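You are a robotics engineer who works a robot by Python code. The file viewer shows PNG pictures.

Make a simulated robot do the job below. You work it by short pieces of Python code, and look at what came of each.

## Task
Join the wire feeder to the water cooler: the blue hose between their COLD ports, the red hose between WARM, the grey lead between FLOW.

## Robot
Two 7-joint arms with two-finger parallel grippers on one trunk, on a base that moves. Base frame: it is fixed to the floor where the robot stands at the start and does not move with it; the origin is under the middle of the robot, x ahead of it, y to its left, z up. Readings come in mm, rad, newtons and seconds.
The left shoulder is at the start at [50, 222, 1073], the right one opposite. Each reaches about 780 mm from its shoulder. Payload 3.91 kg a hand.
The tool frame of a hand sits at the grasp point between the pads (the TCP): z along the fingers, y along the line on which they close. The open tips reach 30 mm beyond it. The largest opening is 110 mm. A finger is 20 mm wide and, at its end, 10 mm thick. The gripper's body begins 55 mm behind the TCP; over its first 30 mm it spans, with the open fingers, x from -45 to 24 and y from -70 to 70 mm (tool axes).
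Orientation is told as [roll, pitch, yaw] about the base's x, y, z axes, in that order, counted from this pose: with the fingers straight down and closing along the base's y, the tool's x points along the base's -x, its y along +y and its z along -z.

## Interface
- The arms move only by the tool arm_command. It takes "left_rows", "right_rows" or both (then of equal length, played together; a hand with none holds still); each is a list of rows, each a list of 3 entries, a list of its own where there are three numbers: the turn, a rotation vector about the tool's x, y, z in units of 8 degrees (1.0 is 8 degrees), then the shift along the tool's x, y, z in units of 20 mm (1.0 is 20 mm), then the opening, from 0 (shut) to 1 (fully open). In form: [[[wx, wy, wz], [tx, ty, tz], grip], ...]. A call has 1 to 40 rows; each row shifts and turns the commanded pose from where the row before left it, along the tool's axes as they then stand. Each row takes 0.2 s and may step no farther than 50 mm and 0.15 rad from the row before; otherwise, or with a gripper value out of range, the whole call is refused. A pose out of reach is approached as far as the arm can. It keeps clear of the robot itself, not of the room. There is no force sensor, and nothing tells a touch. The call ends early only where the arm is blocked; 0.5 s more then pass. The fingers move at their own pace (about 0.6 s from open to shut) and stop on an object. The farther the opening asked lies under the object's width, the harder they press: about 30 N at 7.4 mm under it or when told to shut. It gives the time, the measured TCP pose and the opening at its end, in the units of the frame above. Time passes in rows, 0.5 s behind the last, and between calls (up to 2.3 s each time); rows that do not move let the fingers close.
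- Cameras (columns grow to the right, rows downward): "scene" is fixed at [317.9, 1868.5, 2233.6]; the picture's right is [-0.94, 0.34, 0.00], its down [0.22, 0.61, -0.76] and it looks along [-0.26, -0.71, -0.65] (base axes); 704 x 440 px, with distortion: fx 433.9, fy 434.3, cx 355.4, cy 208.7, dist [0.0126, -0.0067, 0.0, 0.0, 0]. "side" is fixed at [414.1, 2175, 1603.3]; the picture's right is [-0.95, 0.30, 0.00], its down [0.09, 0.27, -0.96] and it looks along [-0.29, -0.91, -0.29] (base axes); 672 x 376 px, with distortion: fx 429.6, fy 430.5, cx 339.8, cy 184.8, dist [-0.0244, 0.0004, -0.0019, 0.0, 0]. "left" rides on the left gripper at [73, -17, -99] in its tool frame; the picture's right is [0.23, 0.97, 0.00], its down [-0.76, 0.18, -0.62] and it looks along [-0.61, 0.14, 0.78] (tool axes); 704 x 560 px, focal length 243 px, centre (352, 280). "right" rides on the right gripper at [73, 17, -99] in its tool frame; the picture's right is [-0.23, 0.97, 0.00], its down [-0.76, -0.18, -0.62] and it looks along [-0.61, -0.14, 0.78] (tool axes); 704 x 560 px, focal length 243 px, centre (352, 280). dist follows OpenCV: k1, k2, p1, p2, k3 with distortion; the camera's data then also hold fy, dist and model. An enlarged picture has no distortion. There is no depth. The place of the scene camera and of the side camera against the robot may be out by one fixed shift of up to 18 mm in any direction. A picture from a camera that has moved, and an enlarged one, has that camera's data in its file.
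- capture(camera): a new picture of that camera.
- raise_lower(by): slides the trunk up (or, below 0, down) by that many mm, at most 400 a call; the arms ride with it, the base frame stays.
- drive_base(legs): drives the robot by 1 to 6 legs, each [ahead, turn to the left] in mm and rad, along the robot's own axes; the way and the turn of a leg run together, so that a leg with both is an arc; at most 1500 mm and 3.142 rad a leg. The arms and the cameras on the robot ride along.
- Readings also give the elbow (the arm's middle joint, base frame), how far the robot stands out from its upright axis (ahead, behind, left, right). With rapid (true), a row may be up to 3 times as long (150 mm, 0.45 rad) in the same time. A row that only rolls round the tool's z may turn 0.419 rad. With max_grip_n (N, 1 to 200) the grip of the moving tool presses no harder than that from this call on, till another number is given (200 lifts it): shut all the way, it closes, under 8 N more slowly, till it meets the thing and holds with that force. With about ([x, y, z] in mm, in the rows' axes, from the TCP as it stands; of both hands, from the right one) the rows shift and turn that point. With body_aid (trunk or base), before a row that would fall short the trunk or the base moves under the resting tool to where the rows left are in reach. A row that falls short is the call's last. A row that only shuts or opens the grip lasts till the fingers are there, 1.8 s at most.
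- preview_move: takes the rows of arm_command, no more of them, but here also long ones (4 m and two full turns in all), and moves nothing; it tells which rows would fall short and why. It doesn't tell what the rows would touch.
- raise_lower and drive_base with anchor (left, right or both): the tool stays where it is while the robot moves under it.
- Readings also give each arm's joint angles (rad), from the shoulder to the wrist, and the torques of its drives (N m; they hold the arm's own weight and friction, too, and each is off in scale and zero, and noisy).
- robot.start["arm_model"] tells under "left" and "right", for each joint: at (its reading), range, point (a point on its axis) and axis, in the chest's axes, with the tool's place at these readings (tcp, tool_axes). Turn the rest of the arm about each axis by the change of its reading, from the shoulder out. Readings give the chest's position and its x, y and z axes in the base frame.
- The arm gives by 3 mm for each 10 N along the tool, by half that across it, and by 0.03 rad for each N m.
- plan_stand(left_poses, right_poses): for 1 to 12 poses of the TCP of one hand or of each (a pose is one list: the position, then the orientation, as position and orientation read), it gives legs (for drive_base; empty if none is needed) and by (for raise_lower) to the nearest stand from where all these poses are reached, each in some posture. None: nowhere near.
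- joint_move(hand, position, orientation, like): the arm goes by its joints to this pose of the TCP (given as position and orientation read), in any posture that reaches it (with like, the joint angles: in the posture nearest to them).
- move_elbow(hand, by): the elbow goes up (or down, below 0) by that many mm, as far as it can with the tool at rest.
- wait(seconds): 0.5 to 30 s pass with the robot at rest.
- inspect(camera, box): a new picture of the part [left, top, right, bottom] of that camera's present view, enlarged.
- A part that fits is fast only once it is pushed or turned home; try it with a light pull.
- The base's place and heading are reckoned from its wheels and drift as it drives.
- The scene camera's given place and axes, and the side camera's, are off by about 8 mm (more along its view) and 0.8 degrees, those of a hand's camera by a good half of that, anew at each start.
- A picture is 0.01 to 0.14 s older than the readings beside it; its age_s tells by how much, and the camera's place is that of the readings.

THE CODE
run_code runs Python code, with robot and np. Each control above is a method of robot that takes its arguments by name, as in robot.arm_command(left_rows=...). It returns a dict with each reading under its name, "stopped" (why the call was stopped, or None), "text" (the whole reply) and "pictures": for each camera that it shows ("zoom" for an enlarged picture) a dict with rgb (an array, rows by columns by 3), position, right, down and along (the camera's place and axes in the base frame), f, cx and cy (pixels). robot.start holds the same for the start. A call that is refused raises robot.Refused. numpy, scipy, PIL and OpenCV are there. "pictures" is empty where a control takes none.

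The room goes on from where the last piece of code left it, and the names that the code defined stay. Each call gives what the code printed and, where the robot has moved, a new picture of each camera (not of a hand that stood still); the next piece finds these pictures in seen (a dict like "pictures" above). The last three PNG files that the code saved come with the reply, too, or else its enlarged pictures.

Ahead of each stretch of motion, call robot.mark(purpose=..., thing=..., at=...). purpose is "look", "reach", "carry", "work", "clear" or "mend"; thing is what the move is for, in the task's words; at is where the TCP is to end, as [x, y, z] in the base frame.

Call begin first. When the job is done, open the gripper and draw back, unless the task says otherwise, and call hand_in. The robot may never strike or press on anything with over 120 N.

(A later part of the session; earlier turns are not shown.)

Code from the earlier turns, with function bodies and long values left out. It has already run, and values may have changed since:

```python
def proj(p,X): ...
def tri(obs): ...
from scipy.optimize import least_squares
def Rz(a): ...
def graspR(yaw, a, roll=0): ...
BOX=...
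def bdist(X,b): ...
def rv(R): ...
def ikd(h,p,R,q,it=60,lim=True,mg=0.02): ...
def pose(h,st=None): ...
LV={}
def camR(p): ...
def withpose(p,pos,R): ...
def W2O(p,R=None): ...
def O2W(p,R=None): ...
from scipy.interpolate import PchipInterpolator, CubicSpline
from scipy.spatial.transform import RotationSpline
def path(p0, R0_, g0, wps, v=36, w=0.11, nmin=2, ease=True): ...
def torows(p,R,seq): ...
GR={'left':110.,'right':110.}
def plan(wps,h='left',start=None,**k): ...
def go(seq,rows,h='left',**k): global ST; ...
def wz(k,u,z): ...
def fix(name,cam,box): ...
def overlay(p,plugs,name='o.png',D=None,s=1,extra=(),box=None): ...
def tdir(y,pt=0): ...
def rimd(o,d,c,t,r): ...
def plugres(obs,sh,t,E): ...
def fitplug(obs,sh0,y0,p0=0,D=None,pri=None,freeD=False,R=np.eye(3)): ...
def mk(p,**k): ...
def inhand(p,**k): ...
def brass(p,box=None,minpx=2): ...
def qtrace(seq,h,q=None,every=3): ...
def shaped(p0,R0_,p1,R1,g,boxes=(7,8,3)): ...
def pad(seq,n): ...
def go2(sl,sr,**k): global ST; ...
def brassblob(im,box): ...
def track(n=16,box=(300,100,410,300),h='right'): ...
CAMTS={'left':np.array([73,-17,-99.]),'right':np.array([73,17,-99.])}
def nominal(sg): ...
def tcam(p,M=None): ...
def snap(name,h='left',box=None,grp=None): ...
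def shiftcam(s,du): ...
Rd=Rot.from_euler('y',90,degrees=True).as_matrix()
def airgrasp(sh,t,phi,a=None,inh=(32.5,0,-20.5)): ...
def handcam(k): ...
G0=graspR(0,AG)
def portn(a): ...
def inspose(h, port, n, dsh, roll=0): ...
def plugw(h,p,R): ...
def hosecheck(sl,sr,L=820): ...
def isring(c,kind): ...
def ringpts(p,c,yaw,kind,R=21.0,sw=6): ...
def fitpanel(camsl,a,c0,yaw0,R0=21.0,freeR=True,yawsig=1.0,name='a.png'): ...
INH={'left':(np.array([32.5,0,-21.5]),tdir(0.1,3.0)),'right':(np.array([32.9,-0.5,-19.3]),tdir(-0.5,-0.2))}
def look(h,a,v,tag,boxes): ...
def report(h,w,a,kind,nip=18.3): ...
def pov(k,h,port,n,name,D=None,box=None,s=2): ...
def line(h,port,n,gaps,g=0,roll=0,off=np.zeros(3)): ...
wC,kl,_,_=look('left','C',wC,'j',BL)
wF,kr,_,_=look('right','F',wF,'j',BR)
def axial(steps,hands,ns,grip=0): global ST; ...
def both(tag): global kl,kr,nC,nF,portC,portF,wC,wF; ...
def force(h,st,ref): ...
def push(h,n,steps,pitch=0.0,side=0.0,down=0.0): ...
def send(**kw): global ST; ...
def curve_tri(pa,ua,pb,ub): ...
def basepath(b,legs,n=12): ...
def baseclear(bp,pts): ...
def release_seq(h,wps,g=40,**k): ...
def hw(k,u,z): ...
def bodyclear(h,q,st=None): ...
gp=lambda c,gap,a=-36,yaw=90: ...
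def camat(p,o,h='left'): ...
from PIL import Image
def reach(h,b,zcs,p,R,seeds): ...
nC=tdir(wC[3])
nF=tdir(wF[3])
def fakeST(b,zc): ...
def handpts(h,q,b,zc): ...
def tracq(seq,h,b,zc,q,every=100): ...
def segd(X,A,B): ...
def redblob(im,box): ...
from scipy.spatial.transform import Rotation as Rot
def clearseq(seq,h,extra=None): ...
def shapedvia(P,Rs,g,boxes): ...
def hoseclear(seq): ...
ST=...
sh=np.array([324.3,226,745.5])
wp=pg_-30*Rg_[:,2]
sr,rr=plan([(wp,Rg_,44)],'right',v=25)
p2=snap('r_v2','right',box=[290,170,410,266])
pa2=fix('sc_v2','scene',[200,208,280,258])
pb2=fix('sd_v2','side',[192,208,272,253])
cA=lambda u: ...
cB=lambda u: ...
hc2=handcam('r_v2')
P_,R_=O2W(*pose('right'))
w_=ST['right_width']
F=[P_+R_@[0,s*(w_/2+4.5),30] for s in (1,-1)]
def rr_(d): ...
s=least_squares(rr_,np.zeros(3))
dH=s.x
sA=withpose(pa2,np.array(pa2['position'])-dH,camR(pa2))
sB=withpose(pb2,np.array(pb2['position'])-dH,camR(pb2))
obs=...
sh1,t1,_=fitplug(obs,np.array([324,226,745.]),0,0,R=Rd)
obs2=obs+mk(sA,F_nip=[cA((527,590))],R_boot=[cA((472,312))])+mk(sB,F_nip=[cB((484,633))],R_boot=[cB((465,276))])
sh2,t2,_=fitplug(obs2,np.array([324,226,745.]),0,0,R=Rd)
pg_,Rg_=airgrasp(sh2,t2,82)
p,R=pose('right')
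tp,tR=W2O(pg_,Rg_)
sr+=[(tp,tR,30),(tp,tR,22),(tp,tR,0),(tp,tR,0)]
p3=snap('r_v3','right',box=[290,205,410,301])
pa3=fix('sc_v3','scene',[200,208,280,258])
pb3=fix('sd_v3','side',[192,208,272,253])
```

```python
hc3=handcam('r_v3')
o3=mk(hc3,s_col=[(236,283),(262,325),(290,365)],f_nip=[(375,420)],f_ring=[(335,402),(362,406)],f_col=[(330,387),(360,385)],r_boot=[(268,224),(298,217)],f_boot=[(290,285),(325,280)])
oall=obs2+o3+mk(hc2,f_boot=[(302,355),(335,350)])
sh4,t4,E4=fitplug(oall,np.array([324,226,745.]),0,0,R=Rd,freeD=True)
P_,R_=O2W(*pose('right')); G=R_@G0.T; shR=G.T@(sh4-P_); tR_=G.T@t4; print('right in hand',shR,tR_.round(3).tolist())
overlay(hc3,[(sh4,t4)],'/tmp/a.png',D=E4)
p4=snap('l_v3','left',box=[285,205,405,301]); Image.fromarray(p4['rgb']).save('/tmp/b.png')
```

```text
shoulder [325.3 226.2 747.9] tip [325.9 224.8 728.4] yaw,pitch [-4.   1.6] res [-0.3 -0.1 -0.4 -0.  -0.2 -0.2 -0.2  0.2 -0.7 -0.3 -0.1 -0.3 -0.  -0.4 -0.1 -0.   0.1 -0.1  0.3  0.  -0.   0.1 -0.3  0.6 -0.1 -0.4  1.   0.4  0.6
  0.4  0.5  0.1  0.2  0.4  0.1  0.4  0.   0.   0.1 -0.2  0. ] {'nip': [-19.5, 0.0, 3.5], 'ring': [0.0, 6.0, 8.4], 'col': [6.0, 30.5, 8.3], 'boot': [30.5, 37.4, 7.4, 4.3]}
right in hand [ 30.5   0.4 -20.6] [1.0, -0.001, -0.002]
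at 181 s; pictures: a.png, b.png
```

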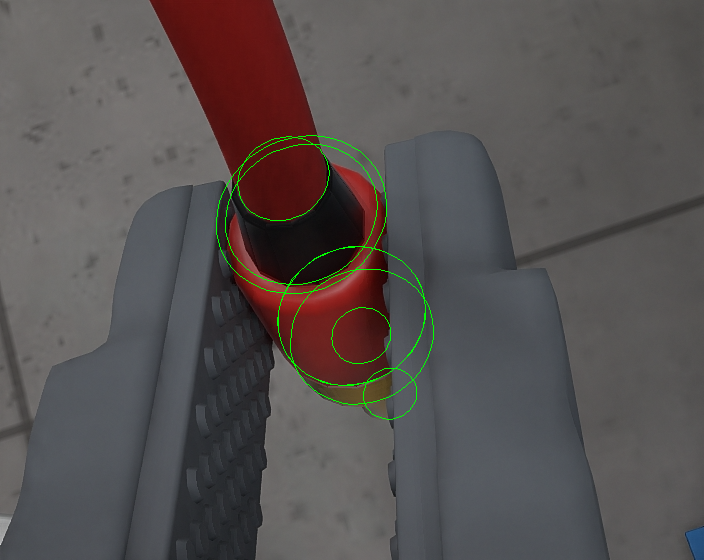

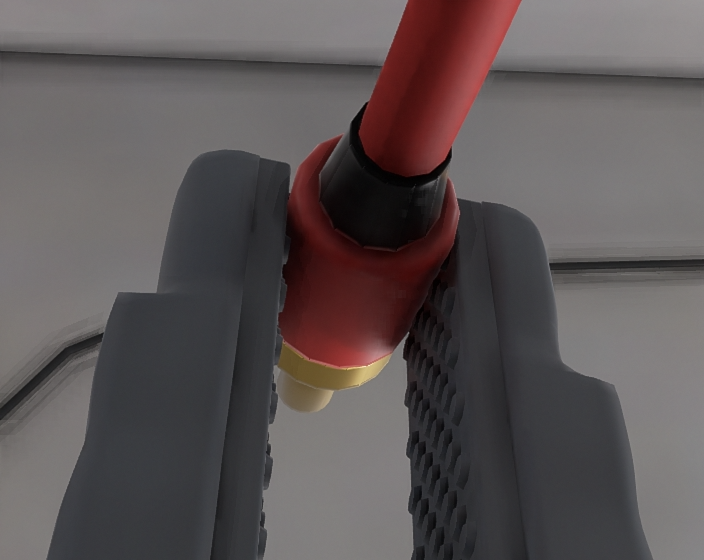

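```python
H2=dict(nip=(-17.8,0,3.5),ring=(0,6.8,7.9),col=(6.8,30.3,8.2),boot=(30.3,39.2,6.4,4.5))
tcg,o,_=inhand(LV['r_v3'],s_col=[(236,283),(262,325),(290,365)],f_nip=[(375,420)],f_ring=[(335,402),(362,406)],f_col=[(330,387),(360,385)],r_boot=[(268,224),(298,217),(325,180)],f_boot=[(290,285),(325,280)])
prR=lambda sh,t,y,p:[y/0.3,p/0.7,(sh[2]+20.6)/0.6,(sh[0]-32)/0.7]
shR,tR_,_=fitplug(o,np.array([32,0,-20.5]),0,0,D=H2,pri=prR); overlay(tcg,[(shR,tR_)],'/tmp/a.png',D=H2)
tcl,o,_=inhand(LV['l_v3'],s_col=[(445,262),(420,310),(402,342)],s_nip=[(278,385),(333,393)],f_nip=[(303,412),(320,408)],f_ring=[(330,390),(360,385),(300,381)],f_col=[(340,367),(305,360),(375,360)],r_boot=[(385,185),(415,187),(440,178),(352,135)],f_boot=[(365,247),(395,249),(335,228)])
for pri in (lambda sh,t,y,p:[y/0.3], lambda sh,t,y,p:[y/0.3,(sh[1]-0)/0.2]):
    shL,tL,_=fitplug(o,np.array([30,0,-23.]),0,0,D=H2,pri=pri)
overlay(tcl,[(shL,tL)],'/tmp/b.png',D=H2)
```

```text
shoulder [ 32.1  -0.2 -20.5] tip [ 49.9  -0.3 -20.6] yaw,pitch [-0.1 -0.2] res [ 0.   0.1 -0.   0.1 -0.2  0.  -0.  -0.1 -0.  -0.   0.   0.   0.2] 
shoulder [ 29.4   0.1 -23.3] tip [ 47.2   0.1 -22.6] yaw,pitch [0.1 2.3] res [ 0.1  0.1  0.  -0.1 -0.   0.1 -0.1  0.  -0.  -0.  -0.1  0.2 -0.3  0.3  0.   0.2  0.2 -0.1 -0.3 -0.1] 
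shoulder [ 29.2   0.  -23.2] tip [ 46.9   0.1 -22.5] yaw,pitch [0.1 2.2] res [ 0.1  0.1  0.  -0.1 -0.   0.1 -0.1  0.  -0.  -0.  -0.2  0.2 -0.3  0.3  0.   0.2  0.2 -0.1 -0.3 -0.1]
at 181 s; pictures: a.png, b.png
```

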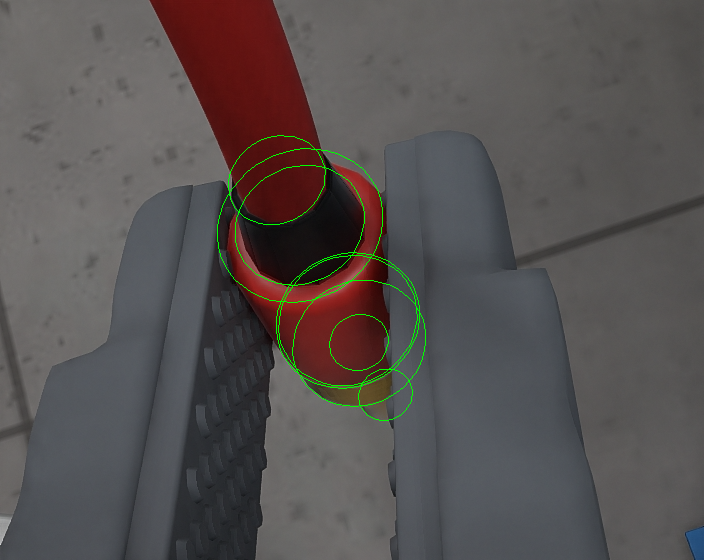

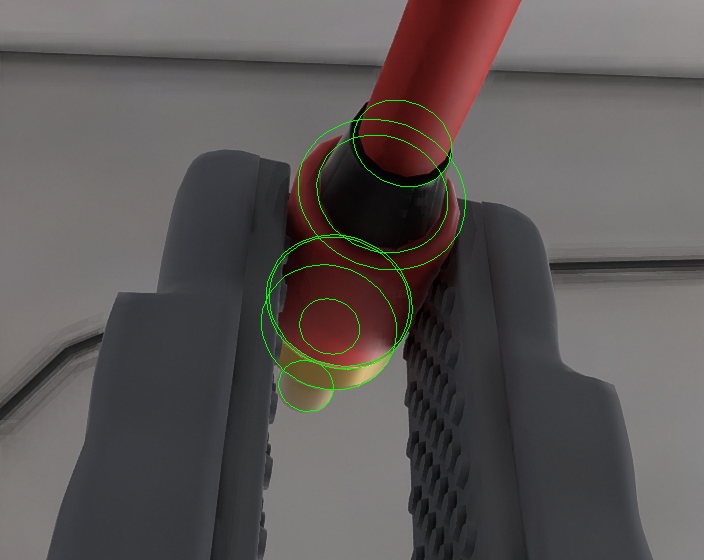

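```python
from scipy.optimize import minimize
INH['left']=(np.array([29.3,0.05,-23.2]),tdir(0,2.0)); INH['right']=(np.array([32.1,-0.2,-20.5]),tdir(0,-0.1))
def rodsolve(A,ta,B,tb,L,Lg,X0=None,N=30,it=400):
    # A,B boot ends; ta,tb plug tip directions
    l=L/N
    if X0 is None:
        k=max(80,(L-np.linalg.norm(A-B))*0.9+60); u=np.linspace(0,1,N+1)[:,None]; X0=(1-u)**3*A+3*u*(1-u)**2*(A-k*ta)+3*u*u*(1-u)*(B-k*tb)+u**3*B
    else:
        u=np.linspace(0,1,N+1)[:,None]; X0=X0+(1-u)*(A-X0[0])+u*(B-X0[-1])
    T0=np.diff(X0,axis=0); T0/=np.linalg.norm(T0,axis=1)[:,None]
    wg=l*l*l/Lg**3*(N-np.arange(N)-0.5); c=(B-A)/l; K=3.0
    def f(v):
        V=v.reshape(N,3); nn=np.linalg.norm(V,axis=1)[:,None]; T=V/nn
        TT=np.vstack([-ta,T,tb]); D=np.diff(TT,axis=0); w=np.ones(N+1); w[0]=w[-1]=2
        e=T.sum(0)-c
        E=0.5*(w*(D*D).sum(1)).sum()+wg@T[:,2]+0.5*K*e@e+0.5*((nn-1)**2).sum()
        Dw=D*w[:,None]; g=Dw[:-1]-Dw[1:]+K*e; g[:,2]+=wg
        g=(g-T*(g*T).sum(1)[:,None])/nn+(nn-1)*T
        return E,g.ravel()
    s=minimize(f,T0.ravel(),jac=True,method='L-BFGS-B',options=dict(maxiter=it))
    V=s.x.reshape(N,3); T=V/np.linalg.norm(V,axis=1)[:,None]
    return A+np.vstack([np.zeros(3),np.cumsum(T*l,axis=0)])
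for L in (740,780,820):
  for Lg in (150,200,250):
    X=rodsolve(wC[:3]-41*nC,nC,wF[:3]-41*nF,nF,L,Lg); print(L,Lg,X[15],X[4],X[8])
```

```text
740 150 [ 321.9 -192.6  706.2] [411.7 -20.9 864.3] [360.6 -54.7 787.7]
740 200 [ 258.2 -190.   773.5] [402.5 -18.1 882.3] [325.7 -50.6 830.8]
740 250 [ 231.3 -189.1  827.4] [399.5 -17.2 893.4] [312.  -49.2 862.5]
780 150 [ 324.3 -192.3  679.7] [409.5 -19.7 858. ] [360.7 -50.9 772.3]
780 200 [ 251.8 -189.2  747. ] [398.6 -16.4 877.3] [320.7 -46.1 816.1]
780 250 [ 216.6 -188.   807.6] [394.6 -15.3 890. ] [302.9 -44.3 851.9]
820 150 [ 327.9 -192.   654.1] [407.6 -18.5 851.6] [361.7 -47.3 757.4]
820 200 [ 248.3 -188.6  719.8] [395.1 -14.9 871.9] [317.2 -41.8 800.9]
820 250 [ 204.3 -186.9  785.5] [390.  -13.5 886.2] [295.  -39.5 840. ]
at 181 s; pictures: none, as the robot has not moved
```

```python
import matplotlib; matplotlib.use('Agg'); import matplotlib.pyplot as plt
```

```text
Traceback (most recent call last):
  File "code125", line 2, in <module>
    import matplotlib; matplotlib.use('Agg'); import matplotlib.pyplot as plt
    ^^^^^^^^^^^^^^^^^
ModuleNotFoundError: No module named 'matplotlib'
at 181 s; pictures: none, as the robot has not moved
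```

```python
from PIL import ImageDraw
BLUE=rodsolve(wC[:3]-41*nC,nC,wF[:3]-41*nF,nF,850,220)
def dens(X,k=4):
    u=np.linspace(0,len(X)-1,(len(X)-1)*k+1); return np.array([np.interp(u,np.arange(len(X)),X[:,i]) for i in range(3)]).T
def boxd(Xl,lo,hi):
    lo,hi=np.array(lo,float),np.array(hi,float); d=np.maximum(lo-Xl,Xl-hi); return np.linalg.norm(np.maximum(d,0),axis=1)+np.minimum(d.max(1),0)
def simcarry(sl,sr,L,Lg,boot=39,others=(),name='/tmp/a.png',every=2,zc=None,qs=None):
    n=max(len(sl),len(sr)); sl=pad(sl,n); sr=pad(sr,n)
    b=ST['robot x, y, heading']; B=Rz(b[2]); c=np.array(ST['chest position']); q=qs or {h:np.array(ST[h+'_joint angles']) for h in ('left','right')}; q=dict(q)
    if zc: c[2]=zc
    X=None; im=Image.new('RGB',(1400,800),'white'); d=ImageDraw.Draw(im)
    f1=lambda P:[(450-x[1]*0.55,1050-x[2]*0.55) for x in P]; f2=lambda P:[(950+x[0]*0.55,1050-x[2]*0.55) for x in P]
    for O in others:
        for f in (f1,f2): d.line(f(O),fill='blue',width=3)
    d.line(f2([(425,0,793),(425,0,848),(800,0,848)]),fill='black'); d.line(f2([(537,0,848),(537,0,1105),(767,0,1105)]),fill='black')
    for i in range(n):
        ends=[]; arms={}; es=[]
        for h,s in (('left',sl),('right',sr)):
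            q[h],e,pts=ikd(h,B.T@(s[i][0]-c),B.T@s[i][1],q[h]); es.append(round(e)); P_,R_=O2W(s[i][0],s[i][1]); s_,t_,_=plugw(h,P_,R_); ends+=[s_-boot*t_,t_]
            arms[h]=(np.array([O2W(x) for x in pts@B.T+c]),P_,R_)
        if X is None:
            u=np.linspace(0,1,31)[:,None]; X=ends[0]+(ends[2]-ends[0])*u+np.sin(u*np.pi)*[-20,0,-20]
        X=rodsolve(*ends,L,Lg,X); Xd=dens(X); o={}
        for h,(W,P_,R_) in arms.items():
            Xl=(Xd-P_)@R_; cy=CAMTS[h][1]
            hand=min(boxd(Xl,[-45,-56,-112],[24,56,-55]).min(),boxd(Xl,[24,cy-25,-120],[92,cy+25,-85]).min(),(segd(Xd,W[5],P_-112*R_[:,2])-46).min())
            arm=min(segd(Xd,W[1],W[3]).min()-50,segd(Xd,W[3],W[5]).min()-45)
            Xh,_=handpts(h,q[h],[c[0],c[1],b[2]],c[2]); Xh=np.array([O2W(x) for x in Xh])
            oc=min([np.linalg.norm(Xh[:,None]-dens(O,2)[None],axis=2).min() for O in others]+[999])
            o[h]=(round(hand),round(arm),'box',round(min(bdist(Xh,k).min() for k in BOX)),'oth',round(oc))
        Xr=(np.array([W2O(x) for x in Xd])-[c[0],c[1],0])@B
        body=min(boxd(Xr,[30,-62,c[2]+100],[180,62,c[2]+372]).min(),boxd(Xr,[-100,-180,400],[75,180,c[2]+80]).min())
        oth=min([np.linalg.norm(Xd[:,None]-dens(O)[None],axis=2).min() for O in others]+[999])
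        if i%every==0 or i==n-1:
            print(i,es,'d',round(np.linalg.norm(ends[0]-ends[2])),o,'body',round(body),'oth',round(oth),'furn',round(min(bdist(Xd,k).min() for k in BOX)))
            for f in (f1,f2): d.line(f(X),fill=(255,int(200*(1-i/n)),0),width=2)
    im.save(name); print({h:np.round(q[h],2).tolist() for h in q}); return X
eC=np.cross([0,0,1],nC); eF=np.cross([0,0,1],nF)
pwC=wC[:3]+90*eC; pwF=wF[:3]-90*eF
ROLL={'left':0,'right':-22}
fL=inspose('left',pwC,nC,75,ROLL['left']); fR=inspose('right',pwF,nF,75,ROLL['right'])
def Gpose(t,zg):
    t=np.array(t,float); t/=np.linalg.norm(t); zg=np.array(zg,float); zg=zg-t*(zg@t); zg/=np.linalg.norm(zg); return np.array([t,np.cross(zg,t),zg]).T@G0
def timed(h,wps,n):
    # wps: (fraction of the time, world p, R); smooth in time
    p,R=pose(h); s=np.array([0]+[w[0] for w in wps]); W=[W2O(np.array(w[1],float),w[2]) for w in wps]
    fp=PchipInterpolator(s,np.array([p]+[w[0] for w in W])); fr=RotationSpline(s,Rot.from_matrix(np.array([R]+[w[1] for w in W])))
    wt=np.ones(n); wt[0]=wt[-1]=0.25; wt[1]=wt[-2]=0.6; wt[2]=wt[-3]=0.85; u=np.clip(np.cumsum(wt)/wt.sum(),0,s[-1])
    seq=[(fp(x),fr(x).as_matrix(),GR[h]) for x in u]; P=np.array([p]+[x[0] for x in seq]); RR_=[R]+[x[1] for x in seq]
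    print(h,'max step',np.linalg.norm(np.diff(P,axis=0),axis=1).max().round(1),max(np.linalg.norm(rv(RR_[i].T@RR_[i+1])) for i in range(n)).round(3)); return seq
N=36
sl=timed('left',[(0.2,(320,262,1825),graspR(5,112)),(0.45,(385,200,1620),graspR(0,88)),(0.75,(405,110,1200),graspR(0,52)),(1,*fL)],N)
sr=timed('right',[(0.18,(345,130,975),Gpose((0.15,-0.15,-1),(0,-1,0))),(0.42,(375,-170,1075),Gpose((0.55,-0.35,-0.75),(0.3,-0.8,0.5))),(0.7,(385,-430,1040),Gpose((0.92,-0.3,-0.25),(0.2,-0.15,1))),(1,*fR)],N)
Xred=simcarry(sl,sr,1095,215,others=[BLUE]); hosecheck(sl,sr,1095)
```

```text
left max step 47.3 0.066
right max step 45.9 0.103
0 [0, 0] d 1070 {'left': (50, 6, 'box', 523, 'oth', 716), 'right': (56, 144, 'box', 50, 'oth', 54)} body 88 oth 253 furn 97
2 [0, 0] d 1009 {'left': (49, -18, 'box', 523, 'oth', 716), 'right': (58, 148, 'box', 49, 'oth', 80)} body 71 oth 237 furn 92
4 [0, 0] d 926 {'left': (48, -20, 'box', 517, 'oth', 713), 'right': (58, 149, 'box', 97, 'oth', 101)} body 50 oth 216 furn 112
6 [0, 0] d 857 {'left': (49, -19, 'box', 507, 'oth', 707), 'right': (59, 150, 'box', 139, 'oth', 116)} body 26 oth 200 furn 147
8 [0, 0] d 803 {'left': (51, -32, 'box', 495, 'oth', 699), 'right': (59, 150, 'box', 129, 'oth', 136)} body 0 oth 179 furn 176
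10 [0, 0] d 749 {'left': (55, -41, 'box', 491, 'oth', 700), 'right': (60, 151, 'box', 119, 'oth', 183)} body -20 oth 166 furn 179
12 [0, 0] d 704 {'left': (59, -25, 'box', 507, 'oth', 718), 'right': (60, 151, 'box', 113, 'oth', 235)} body -22 oth 186 furn 175
14 [0, 0] d 672 {'left': (61, 25, 'box', 514, 'oth', 705), 'right': (61, 152, 'box', 117, 'oth', 257)} body 2 oth 226 furn 173
16 [0, 0] d 653 {'left': (62, 73, 'box', 474, 'oth', 653), 'right': (61, 152, 'box', 142, 'oth', 235)} body 21 oth 245 furn 184
18 [0, 0] d 637 {'left': (63, 121, 'box', 423, 'oth', 590), 'right': (62, 151, 'box', 146, 'oth', 218)} body 40 oth 198 furn 177
20 [0, 0] d 622 {'left': (63, 142, 'box', 369, 'oth', 517), 'right': (62, 151, 'box', 140, 'oth', 217)} body 58 oth 162 furn 162
22 [0, 0] d 606 {'left': (64, 150, 'box', 308, 'oth', 443), 'right': (62, 152, 'box', 134, 'oth', 213)} body 72 oth 126 furn 150
24 [0, 0] d 584 {'left': (64, 154, 'box', 247, 'oth', 374), 'right': (62, 152, 'box', 128, 'oth', 199)} body 78 oth 91 furn 142
26 [0, 0] d 568 {'left': (64, 155, 'box', 198, 'oth', 315), 'right': (62, 152, 'box', 120, 'oth', 178)} body 82 oth 65 furn 136
28 [0, 0] d 560 {'left': (65, 155, 'box', 155, 'oth', 251), 'right': (62, 152, 'box', 110, 'oth', 152)} body 85 oth 58 furn 126
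30 [0, 0] d 556 {'left': (65, 155, 'box', 122, 'oth', 191), 'right': (61, 152, 'box', 102, 'oth', 123)} body 89 oth 72 furn 118
32 [0, 0] d 554 {'left': (65, 156, 'box', 105, 'oth', 135), 'right': (61, 152, 'box', 102, 'oth', 91)} body 91 oth 87 furn 91
34 [0, 0] d 553 {'left': (65, 156, 'box', 93, 'oth', 98), 'right': (61, 151, 'box', 102, 'oth', 67)} body 93 oth 91 furn 67
35 [0, 0] d 553 {'left': (65, 156, 'box', 92, 'oth', 92), 'right': (61, 151, 'box', 102, 'oth', 63)} body 93 oth 90 furn 61
{'left': [1.76, 0.02, -2.25, 2.05, 1.04, -1.29, 2.54], 'right': [1.13, 1.31, -1.58, 1.59, -2.36, 0.72, -2.67]}
dist [1068, 1043, 1007, 964, 924, 887, 855, 828, 801, 774, 747, 723, 702, 684, 670, 659, 652, 644, 636, 628, 621, 614, 606, 596, 584, 574, 568, 563, 560, 557, 555, 554, 553, 553, 553, 553]
twist change [0.0, -1.0, -3.0, -5.0, -7.0, -9.0, -11.0, -13.0, -15.0, -16.0, -16.0, -14.0, -10.0, -4.0, 1.0, 7.0, 11.0, 17.0, 22.0, 27.0, 32.0, 37.0, 41.0, 45.0, 49.0, 51.0, 52.0, 53.0, 54.0, 54.0, 53.0, 53.0, 51.0, 50.0, 49.0, 48.0]
at 181 s; pictures: a.png
```

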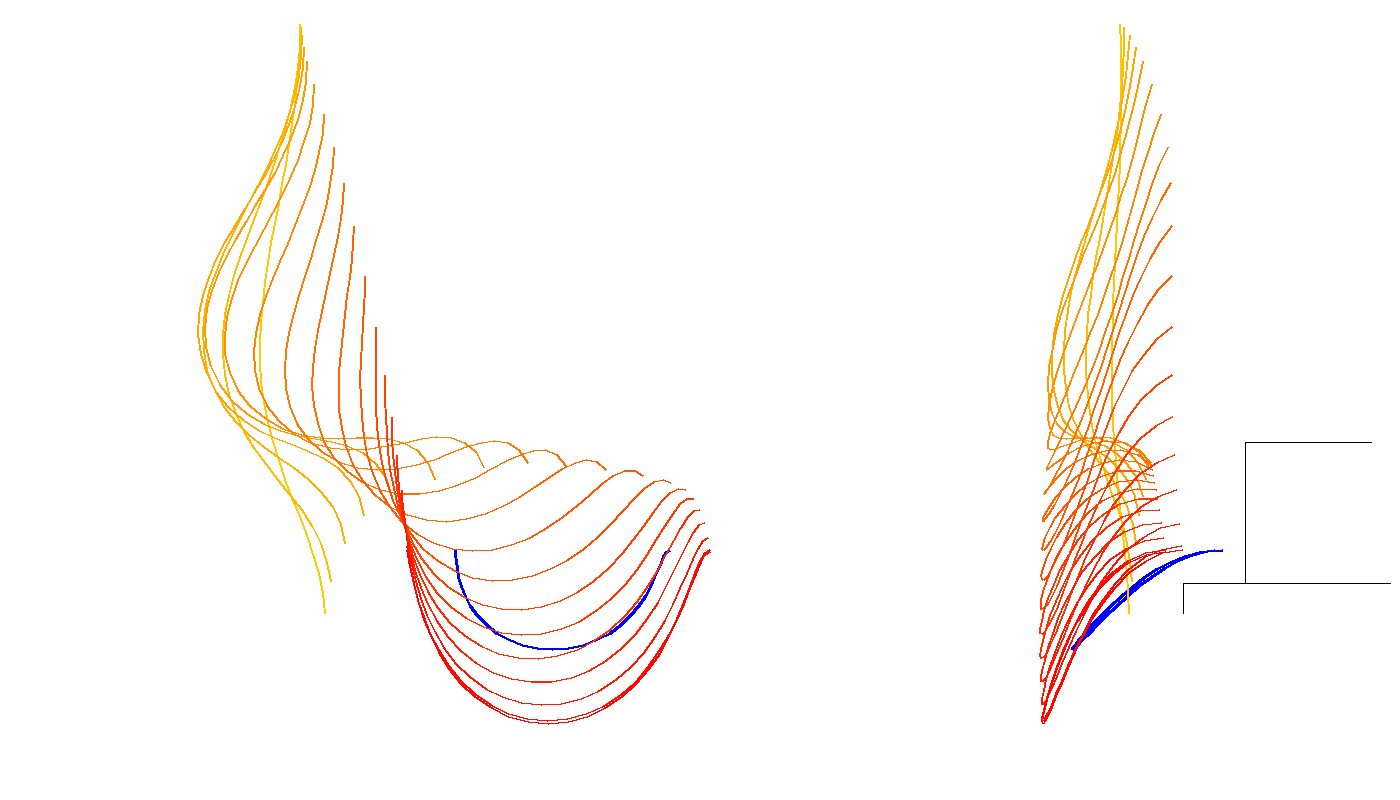

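```python
N=40
sl=timed('left',[(0.2,(385,215,1862),graspR(5,120)),(0.42,(420,180,1760),graspR(0,104)),(0.62,(425,140,1450),graspR(0,76)),(0.82,(420,100,1120),graspR(0,48)),(1,*fL)],N)
sr=timed('right',[(0.17,(360,120,960),Gpose((-0.12,-0.1,-1),(0,-1,0))),(0.40,(385,-220,1075),Gpose((0.25,-0.5,-0.8),(0.2,-0.8,0.5))),(0.66,(390,-445,1060),Gpose((0.85,-0.4,-0.35),(0.2,-0.25,1))),(1,*fR)],N)
Xred=simcarry(sl,sr,1095,215,others=[BLUE]); hosecheck(sl,sr,1095)
```

```text
left max step 49.0 0.071
right max step 49.2 0.101
0 [0, 0] d 1072 {'left': (51, 12, 'box', 521, 'oth', 714), 'right': (56, 144, 'box', 49, 'oth', 52)} body 99 oth 253 furn 96
2 [0, 0] d 1022 {'left': (56, 48, 'box', 509, 'oth', 706), 'right': (58, 148, 'box', 38, 'oth', 64)} body 143 oth 236 furn 86
4 [0, 0] d 960 {'left': (61, 104, 'box', 495, 'oth', 696), 'right': (58, 149, 'box', 65, 'oth', 75)} body 166 oth 209 furn 92
6 [0, 0] d 908 {'left': (61, 125, 'box', 483, 'oth', 686), 'right': (58, 149, 'box', 103, 'oth', 84)} body 187 oth 185 furn 122
8 [0, 0] d 870 {'left': (61, 117, 'box', 476, 'oth', 680), 'right': (59, 150, 'box', 100, 'oth', 98)} body 197 oth 161 furn 128
10 [0, 0] d 835 {'left': (59, 82, 'box', 468, 'oth', 673), 'right': (60, 151, 'box', 97, 'oth', 144)} body 186 oth 146 furn 136
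12 [0, 0] d 809 {'left': (57, 43, 'box', 456, 'oth', 664), 'right': (61, 152, 'box', 94, 'oth', 216)} body 171 oth 175 furn 161
14 [0, 0] d 795 {'left': (57, 25, 'box', 443, 'oth', 653), 'right': (61, 152, 'box', 110, 'oth', 250)} body 144 oth 231 furn 160
16 [0, 0] d 789 {'left': (59, 35, 'box', 429, 'oth', 641), 'right': (61, 151, 'box', 132, 'oth', 235)} body 131 oth 242 furn 177
18 [0, 0] d 771 {'left': (61, 99, 'box', 457, 'oth', 674), 'right': (61, 150, 'box', 131, 'oth', 229)} body 98 oth 201 furn 167
20 [0, 0] d 738 {'left': (62, 122, 'box', 462, 'oth', 644), 'right': (61, 149, 'box', 130, 'oth', 225)} body 82 oth 173 furn 155
22 [0, 0] d 704 {'left': (62, 135, 'box', 394, 'oth', 565), 'right': (62, 149, 'box', 129, 'oth', 226)} body 86 oth 162 furn 145
24 [0, 0] d 671 {'left': (63, 141, 'box', 339, 'oth', 493), 'right': (62, 151, 'box', 128, 'oth', 225)} body 104 oth 142 furn 138
26 [0, 0] d 630 {'left': (64, 147, 'box', 286, 'oth', 422), 'right': (62, 152, 'box', 128, 'oth', 217)} body 108 oth 109 furn 135
28 [0, 0] d 596 {'left': (64, 153, 'box', 224, 'oth', 351), 'right': (62, 152, 'box', 122, 'oth', 201)} body 103 oth 75 furn 132
30 [0, 0] d 575 {'left': (64, 154, 'box', 175, 'oth', 288), 'right': (62, 152, 'box', 113, 'oth', 179)} body 98 oth 51 furn 117
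32 [0, 0] d 564 {'left': (65, 155, 'box', 141, 'oth', 228), 'right': (62, 152, 'box', 103, 'oth', 152)} body 95 oth 54 furn 118
34 [0, 0] d 558 {'left': (65, 155, 'box', 115, 'oth', 174), 'right': (62, 152, 'box', 97, 'oth', 123)} body 93 oth 72 furn 118
36 [0, 0] d 555 {'left': (65, 155, 'box', 103, 'oth', 126), 'right': (61, 152, 'box', 99, 'oth', 90)} body 93 oth 86 furn 91
38 [0, 0] d 553 {'left': (65, 156, 'box', 93, 'oth', 96), 'right': (61, 151, 'box', 102, 'oth', 66)} body 93 oth 91 furn 65
39 [0, 0] d 553 {'left': (65, 156, 'box', 92, 'oth', 92), 'right': (61, 151, 'box', 103, 'oth', 63)} body 93 oth 90 furn 61
{'left': [1.68, 0.08, -2.18, 2.05, 1.0, -1.38, 2.48], 'right': [1.18, 1.31, -1.64, 1.59, -2.36, 0.71, -2.65]}
dist [1070, 1049, 1020, 988, 958, 930, 906, 886, 868, 850, 833, 818, 807, 799, 794, 790, 787, 781, 769, 754, 737, 719, 702, 686, 671, 651, 630, 611, 595, 583, 574, 568, 564, 560, 558, 556, 554, 553, 553, 553]
twist change [0.0, -1.0, -3.0, -6.0, -8.0, -10.0, -13.0, -15.0, -17.0, -19.0, -21.0, -22.0, -22.0, -22.0, -22.0, -21.0, -19.0, -17.0, -14.0, -10.0, -4.0, 4.0, 11.0, 18.0, 25.0, 32.0, 39.0, 45.0, 50.0, 54.0, 57.0, 58.0, 59.0, 58.0, 57.0, 56.0, 54.0, 51.0, 49.0, 48.0]
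at 181 s; pictures: a.png
```

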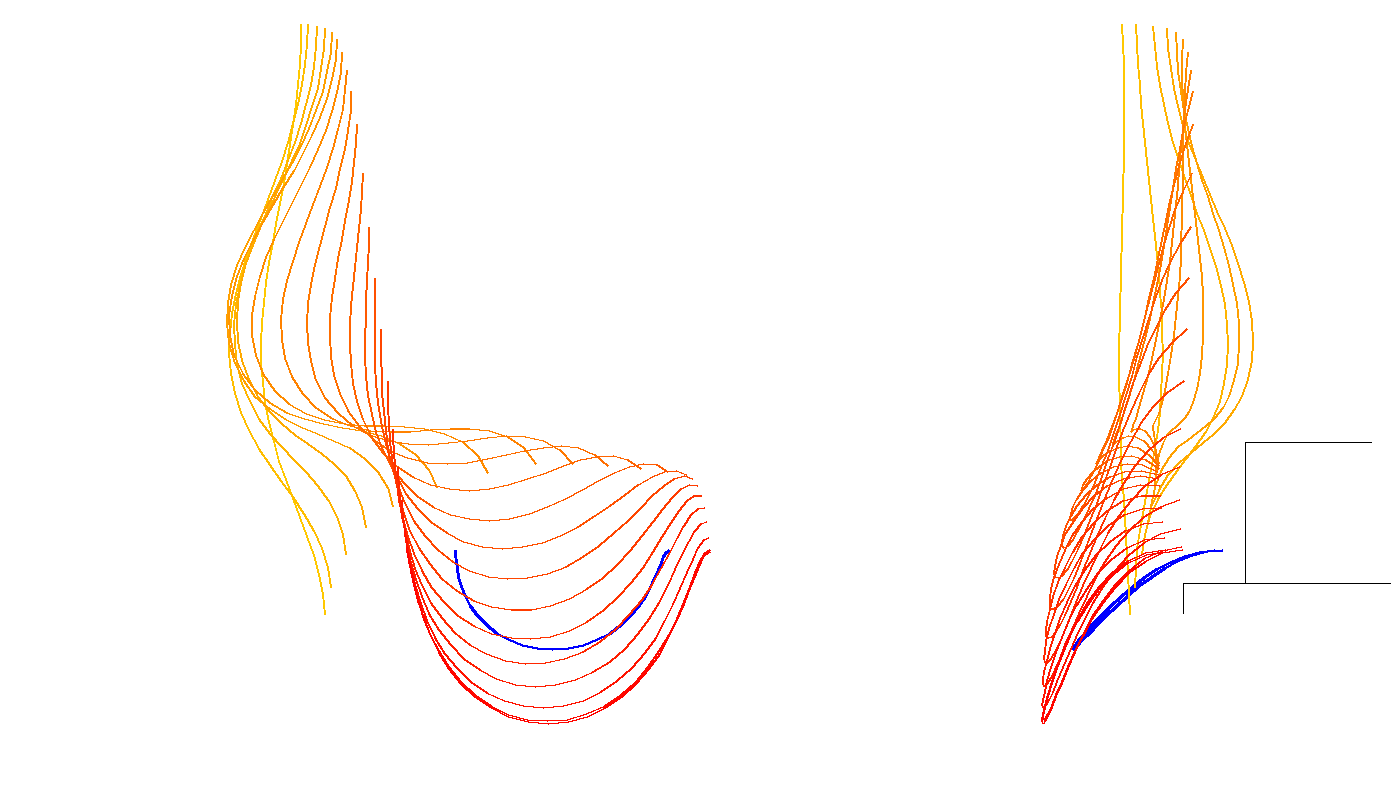

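```python
def spl(h,wps):
    p,R=pose(h); s=np.array([0]+[w[0] for w in wps]); W=[W2O(np.array(w[1],float),w[2]) for w in wps]
    fp=PchipInterpolator(s,np.array([p]+[w[0] for w in W])); fr=RotationSpline(s,Rot.from_matrix(np.array([R]+[w[1] for w in W])))
    return lambda u:[(fp(x),fr(x).as_matrix(),GR[h]) for x in u]
def eased(a,b,n):
    wt=np.ones(n); wt[0]=wt[-1]=0.25; wt[1]=wt[-2]=0.6; wt[2]=wt[-3]=0.85; return np.minimum(a+(b-a)*np.cumsum(wt)/wt.sum(),b)
FL=spl('left',[(0.2,(380,215,1862),graspR(5,120)),(0.42,(420,180,1760),graspR(0,104)),(0.62,(425,140,1450),graspR(0,76)),(0.82,(420,100,1120),graspR(0,48)),(1,*fL)])
FR=spl('right',[(0.17,(350,120,960),Gpose((-0.08,-0.1,-1),(0,-1,0))),(0.40,(385,-220,1075),Gpose((0.25,-0.5,-0.8),(0.2,-0.8,0.5))),(0.66,(390,-445,1060),Gpose((0.85,-0.4,-0.35),(0.2,-0.25,1))),(1,*fR)])
u1=eased(0,0.56,26); sl=FL(u1); sr=FR(u1)
ua=eased(0,1,40)
r=robot.preview_move(left_rows=torows(*pose('left'),FL(ua)),right_rows=torows(*pose('right'),FR(ua))); print(r['text'])
robot.mark(purpose='carry',thing='red hose',at=[round(float(x)) for x in fR[0]])
if 'every row is in reach' in r['text']: go2(sl,sr)
```

```text
left hand would fall short: row 21, 22, 23, 24, 25, 26, 27, 28, 29, 30, 31, 32, 33, 34 (row 21: the arm would meet the robot's body; short by 37.0 mm and 0.052 rad; another posture of the arm reaches the last pose; with body_aid the robot looks for a place from which the rows are in reach)
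at 181 s; pictures: scene, side
```

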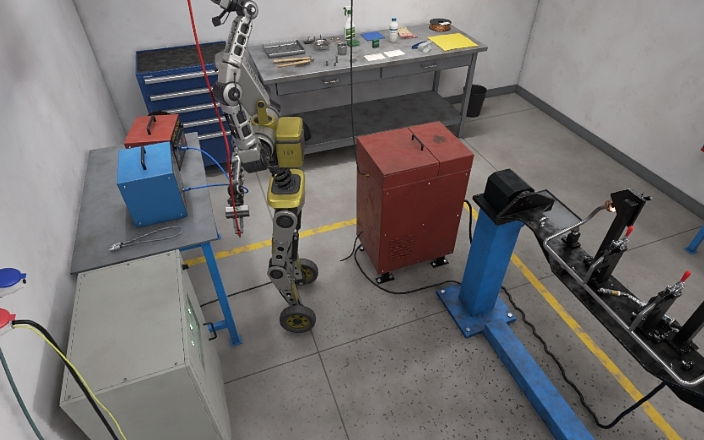

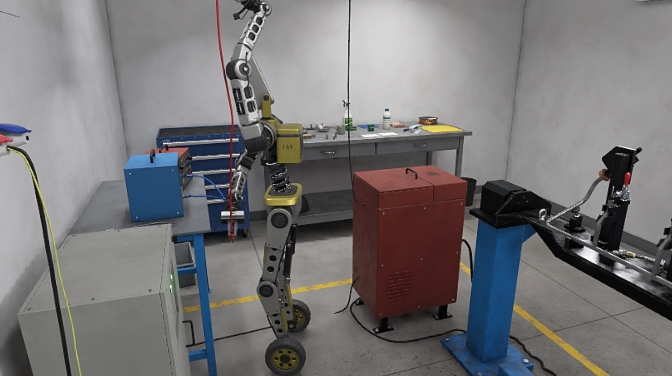

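```python
FL=spl('left',[(0.2,(385,240,1862),graspR(5,120)),(0.42,(470,245,1750),graspR(0,102)),(0.62,(520,225,1450),graspR(-3,72)),(0.82,(450,130,1130),graspR(0,42)),(1,*fL)])
ua=eased(0,1,40)
sl=FL(ua); sr=FR(ua)
r=robot.preview_move(left_rows=torows(*pose('left'),sl),right_rows=torows(*pose('right'),sr)); print(r['text'])
Xred=simcarry(sl,sr,1095,215,others=[BLUE],every=3)
qtrace(sl,'left',every=4)
print('tip to cooler',[round(bdist(plugw('left',*O2W(p,R))[0]+18*plugw('left',*O2W(p,R))[1],'cooler')[0]) for p,R,g in sl[24:]])
```

```text
every row is in reach
0 [0, 0] d 1072 {'left': (51, 11, 'box', 521, 'oth', 715), 'right': (56, 144, 'box', 50, 'oth', 53)} body 98 oth 253 furn 97
3 [0, 0] d 990 {'left': (58, 65, 'box', 505, 'oth', 704), 'right': (58, 149, 'box', 50, 'oth', 79)} body 150 oth 224 furn 90
6 [0, 0] d 910 {'left': (61, 106, 'box', 487, 'oth', 691), 'right': (59, 149, 'box', 108, 'oth', 88)} body 178 oth 188 furn 128
9 [0, 0] d 858 {'left': (60, 88, 'box', 473, 'oth', 682), 'right': (60, 151, 'box', 109, 'oth', 124)} body 211 oth 152 furn 148
12 [0, 0] d 824 {'left': (58, 42, 'box', 452, 'oth', 668), 'right': (61, 152, 'box', 98, 'oth', 217)} body 174 oth 176 furn 164
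15 [0, 0] d 819 {'left': (59, 33, 'box', 428, 'oth', 649), 'right': (61, 152, 'box', 124, 'oth', 241)} body 163 oth 250 furn 166
18 [0, 0] d 816 {'left': (61, 56, 'box', 392, 'oth', 621), 'right': (61, 150, 'box', 131, 'oth', 229)} body 161 oth 201 furn 167
21 [0, 0] d 790 {'left': (62, 117, 'box', 401, 'oth', 615), 'right': (61, 148, 'box', 129, 'oth', 226)} body 165 oth 166 furn 150
24 [0, 0] d 757 {'left': (63, 133, 'box', 302, 'oth', 511), 'right': (61, 151, 'box', 128, 'oth', 225)} body 161 oth 132 furn 138
27 [0, 0] d 683 {'left': (64, 143, 'box', 224, 'oth', 407), 'right': (62, 152, 'box', 126, 'oth', 210)} body 135 oth 88 furn 133
30 [0, 0] d 615 {'left': (65, 150, 'box', 153, 'oth', 305), 'right': (62, 152, 'box', 113, 'oth', 179)} body 108 oth 52 furn 89
33 [0, 0] d 582 {'left': (65, 155, 'box', 104, 'oth', 210), 'right': (61, 152, 'box', 100, 'oth', 138)} body 98 oth 51 furn 99
36 [0, 0] d 561 {'left': (65, 156, 'box', 94, 'oth', 130), 'right': (61, 152, 'box', 99, 'oth', 90)} body 94 oth 84 furn 91
39 [0, 0] d 553 {'left': (65, 156, 'box', 92, 'oth', 92), 'right': (61, 151, 'box', 103, 'oth', 63)} body 93 oth 90 furn 61
{'left': [1.41, 0.22, -1.94, 2.05, 0.83, -1.63, 2.29], 'right': [1.18, 1.31, -1.64, 1.59, -2.36, 0.71, -2.65]}
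0 0.0 [2.9, 0.04, -0.8, 0.84, 0.14, -1.6, 0.27] elbow [ 254.5  334.6 1530.9] wrist [ 131.   233.6 1771.5] 373
4 0.2 [2.8, 0.06, -0.79, 0.87, 0.15, -1.54, 0.33] elbow [ 284.   331.1 1523.7] wrist [ 177.4  225.  1770.1] 373
8 0.1 [2.7, 0.1, -0.77, 0.9, 0.17, -1.5, 0.36] elbow [ 312.7  332.5 1513.8] wrist [ 223.2  226.1 1766.8] 372
12 0.0 [2.58, 0.17, -0.74, 1.05, 0.22, -1.6, 0.39] elbow [ 349.5  344.2 1496.5] wrist [ 257.8  235.9 1747.9] 369
16 0.0 [2.43, 0.26, -0.69, 1.29, 0.29, -1.83, 0.43] elbow [ 391.2  358.4 1467.7] wrist [ 284.1  245.  1710.6] 359
20 0.0 [2.34, 0.57, -0.98, 1.73, 0.79, -1.99, 0.86] elbow [ 415.9  437.4 1427.2] wrist [ 314.9  245.7 1617.8] 362
24 0.2 [2.22, 0.77, -1.2, 2.14, 1.14, -1.99, 1.34] elbow [ 428.6  482.4 1381.6] wrist [ 341.3  231.4 1494.4] 362
28 0.0 [2.03, 0.61, -1.42, 2.38, 1.29, -1.98, 1.92] elbow [ 465.4  427.9 1354.4] wrist [ 328.7  173.9 1365.7] 290
32 0.0 [1.73, 0.37, -1.68, 2.34, 1.11, -1.88, 2.24] elbow [ 496.2  349.1 1280. ] wrist [ 325.1  119.8 1241.6] 183
36 0.0 [1.49, 0.25, -1.89, 2.15, 0.88, -1.71, 2.3] elbow [ 494.9  314.  1207.5] wrist [ 331.2   87.7 1134.5] 115
39 0.1 [1.41, 0.22, -1.94, 2.05, 0.83, -1.63, 2.29] elbow [ 490.3  306.8 1183.4] wrist [ 337.4   77.7 1097.1] 100
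tip to cooler [345, 296, 246, 194, 143, 96, 56, 35, 38, 43, 47, 50, 53, 54, 55, 56]
at 181 s; pictures: scene, side, a.png
```

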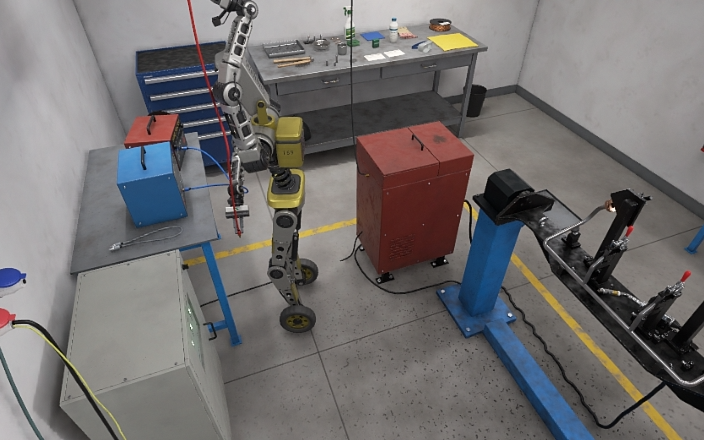

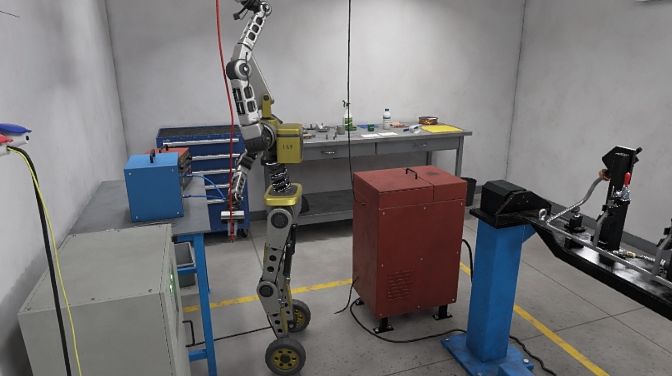

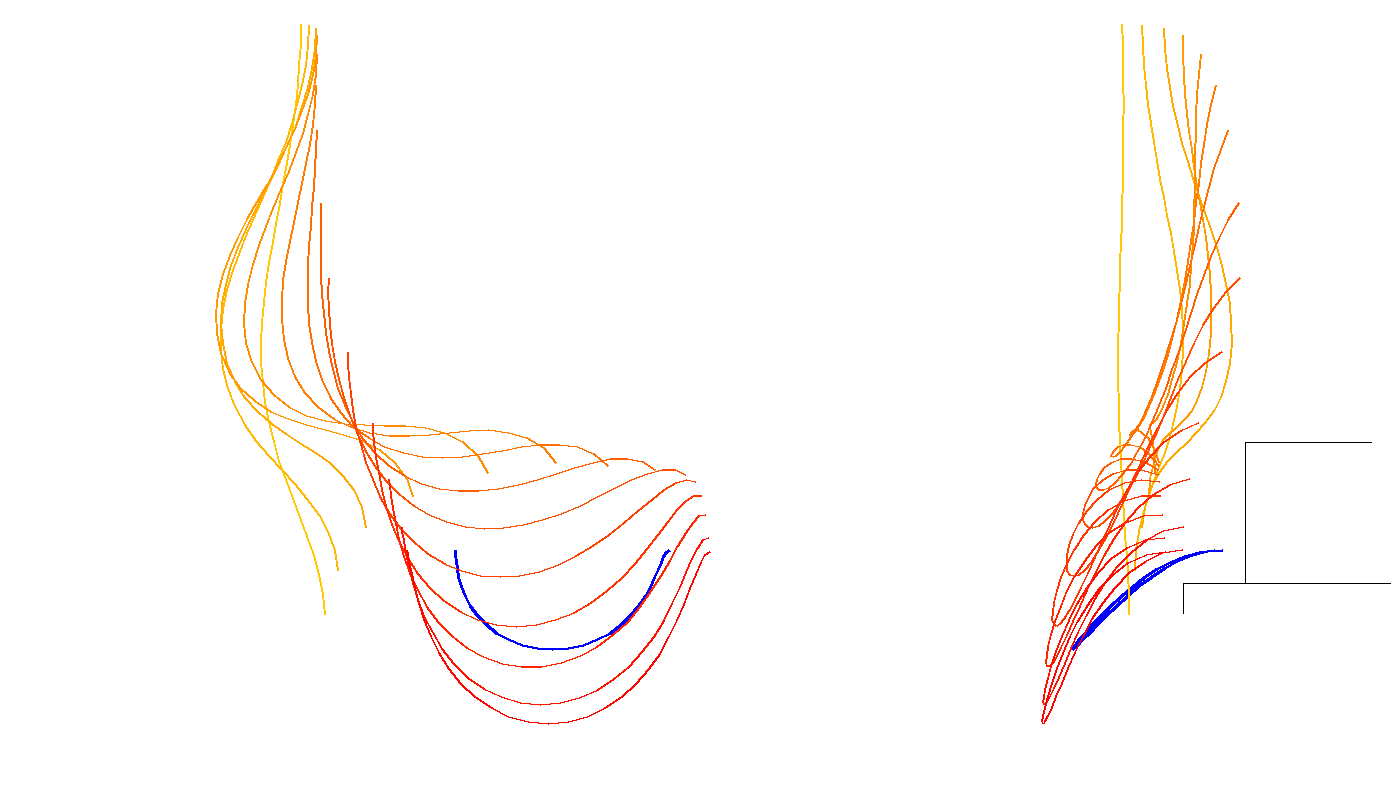

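```python
u1=eased(0,0.58,27); sl=FL(u1); sr=FR(u1)
robot.mark(purpose='carry',thing='red hose',at=[round(float(x)) for x in fR[0]])
go2(sl,sr)
```

```text
t 187.2 stopped None | pos [516.1, 227.8, 1515.3] ori [0.002, -1.371, -0.051] w 15.4 | q [2.286, 0.705, -1.108, 1.96, 0.993, -1.99, 1.115] elbow [419.3, 468.9, 1400.4] | base [81.5, 159.7, -0.326] chest [77.9, 156.1, 1238.3]
   err [ 2.7  0.6 -0.6] [-0.002, 0.002, 0.004] world [ 519.4  232.  1515.3]
t 187.2 stopped None | pos [382.4, -411.6, 1069.5] ori [0.181, -0.047, -0.72] w 15.7 | q [1.496, 1.251, -1.415, 1.426, -1.478, 1.515, -2.578] elbow [70.2, -368.9, 1233.9] | base [81.5, 159.7, -0.326] chest [77.9, 156.1, 1238.3]
   err [-1.1  0.4  2.4] [-0.007, -0.001, -0.005] world [ 387.5 -407.8 1069.5]
at 187 s; pictures: scene, right, left, side
```

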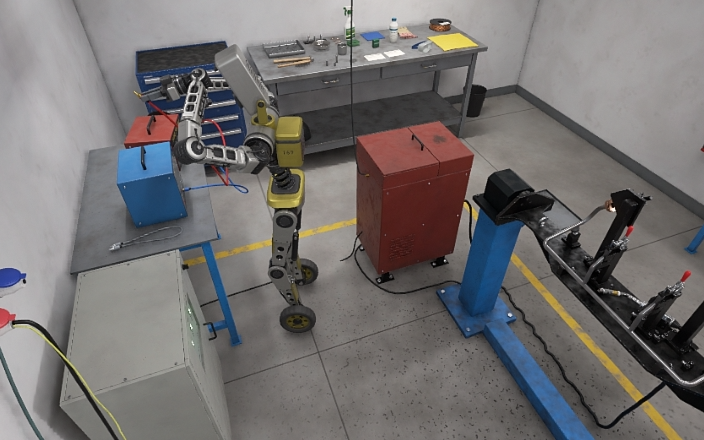

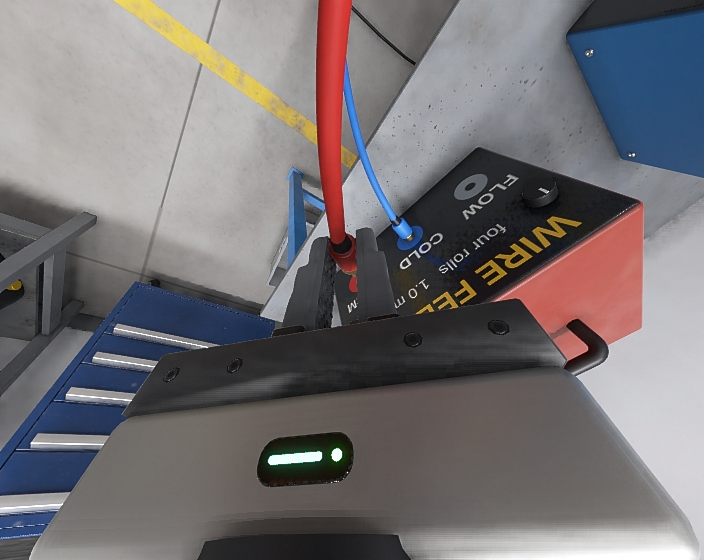

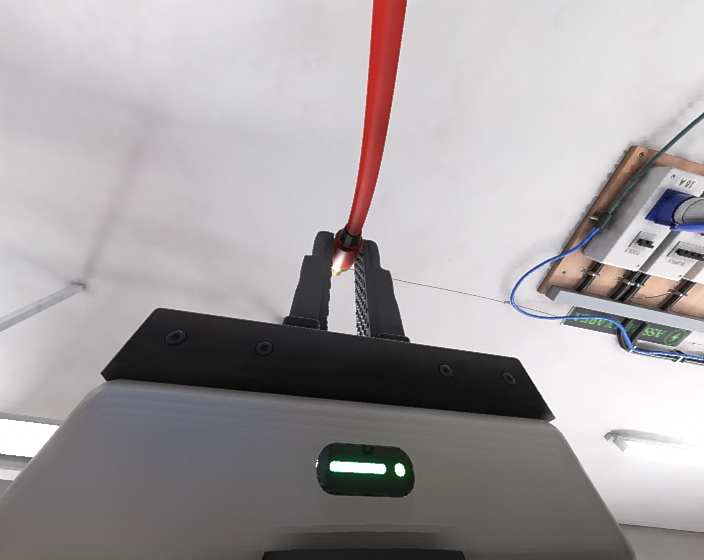

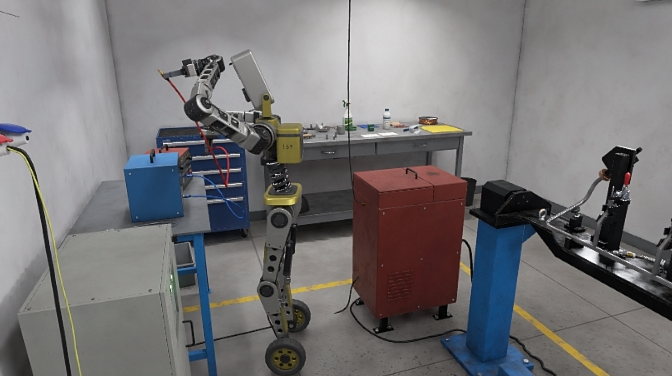

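```python
u2=eased(0.58,1,24); sl=FL(u2); sr=FR(u2)
q=qtrace(sl+line('left',pwC,nC,[50,24,0,-12]),'left',every=9)
qtrace(sr+line('right',pwF,nF,[50,24,0,-12],roll=-22),'right',every=9)
go2(sl,sr)
```

```text
0 0.0 [2.28, 0.72, -1.12, 1.98, 1.01, -1.99, 1.13] elbow [ 421.1  471.3 1399.7] wrist [ 331.9  240.  1547.5] 364
9 0.0 [1.99, 0.58, -1.44, 2.39, 1.28, -1.98, 1.96] elbow [ 469.7  418.2 1346.8] wrist [ 326.9  167.4 1353. ] 279
18 0.0 [1.53, 0.28, -1.84, 2.2, 0.92, -1.77, 2.28] elbow [ 495.5  322.4 1221.6] wrist [ 329.2   94.7 1159.6] 128
27 0.3 [1.45, 0.34, -1.93, 1.86, 0.85, -1.44, 2.04] elbow [ 494.6  340.5 1197.9] wrist [ 424.5   79.2 1097.2] 57
0 0.1 [1.49, 1.24, -1.42, 1.41, -1.48, 1.51, -2.61] elbow [  78.8 -365.  1232.4] wrist [ 358.9 -432.  1253.3] 228
9 0.0 [1.42, 1.33, -1.44, 1.47, -1.65, 1.23, -2.97] elbow [  54.3 -365.6 1227.6] wrist [ 334.2 -436.3 1222.1] 219
18 0.0 [1.26, 1.34, -1.56, 1.59, -2.07, 0.86, -2.83] elbow [  46.  -364.4 1212.2] wrist [ 319.7 -402.1 1128.4] 184
27 0.0 [1.23, 1.02, -1.6, 1.2, -2.19, 0.71, -2.85] elbow [ 134.3 -349.9 1179.5] wrist [ 398.1 -404.8 1075.8] 94
t 195.0 stopped None | pos [426.5, 75.7, 933.0] ori [-0.002, -0.528, 0.006] w 15.4 | q [1.592, 0.129, -2.117, 2.047, 0.935, -1.464, 2.423] elbow [486.8, 278.0, 1236.3] | base [81.5, 159.8, -0.326] chest [78.1, 156.1, 1240.0]
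   err [-2.3  0.6  0.4] [-0.002, -0.004, -0.008] world [430.2  79.6 933. ]
t 195.0 stopped None | pos [395.4, -469.2, 927.4] ori [-0.437, -0.513, 0.03] w 15.6 | q [1.147, 1.306, -1.597, 1.578, -2.347, 0.714, -2.667] elbow [49.4, -364.1, 1198.4] | base [81.5, 159.8, -0.326] chest [78.1, 156.1, 1240.0]
   err [0.5 1.3 0.8] [0.007, 0.002, 0.002] world [ 400.7 -465.3  927.4]
at 195 s; pictures: scene, right, left, side
```

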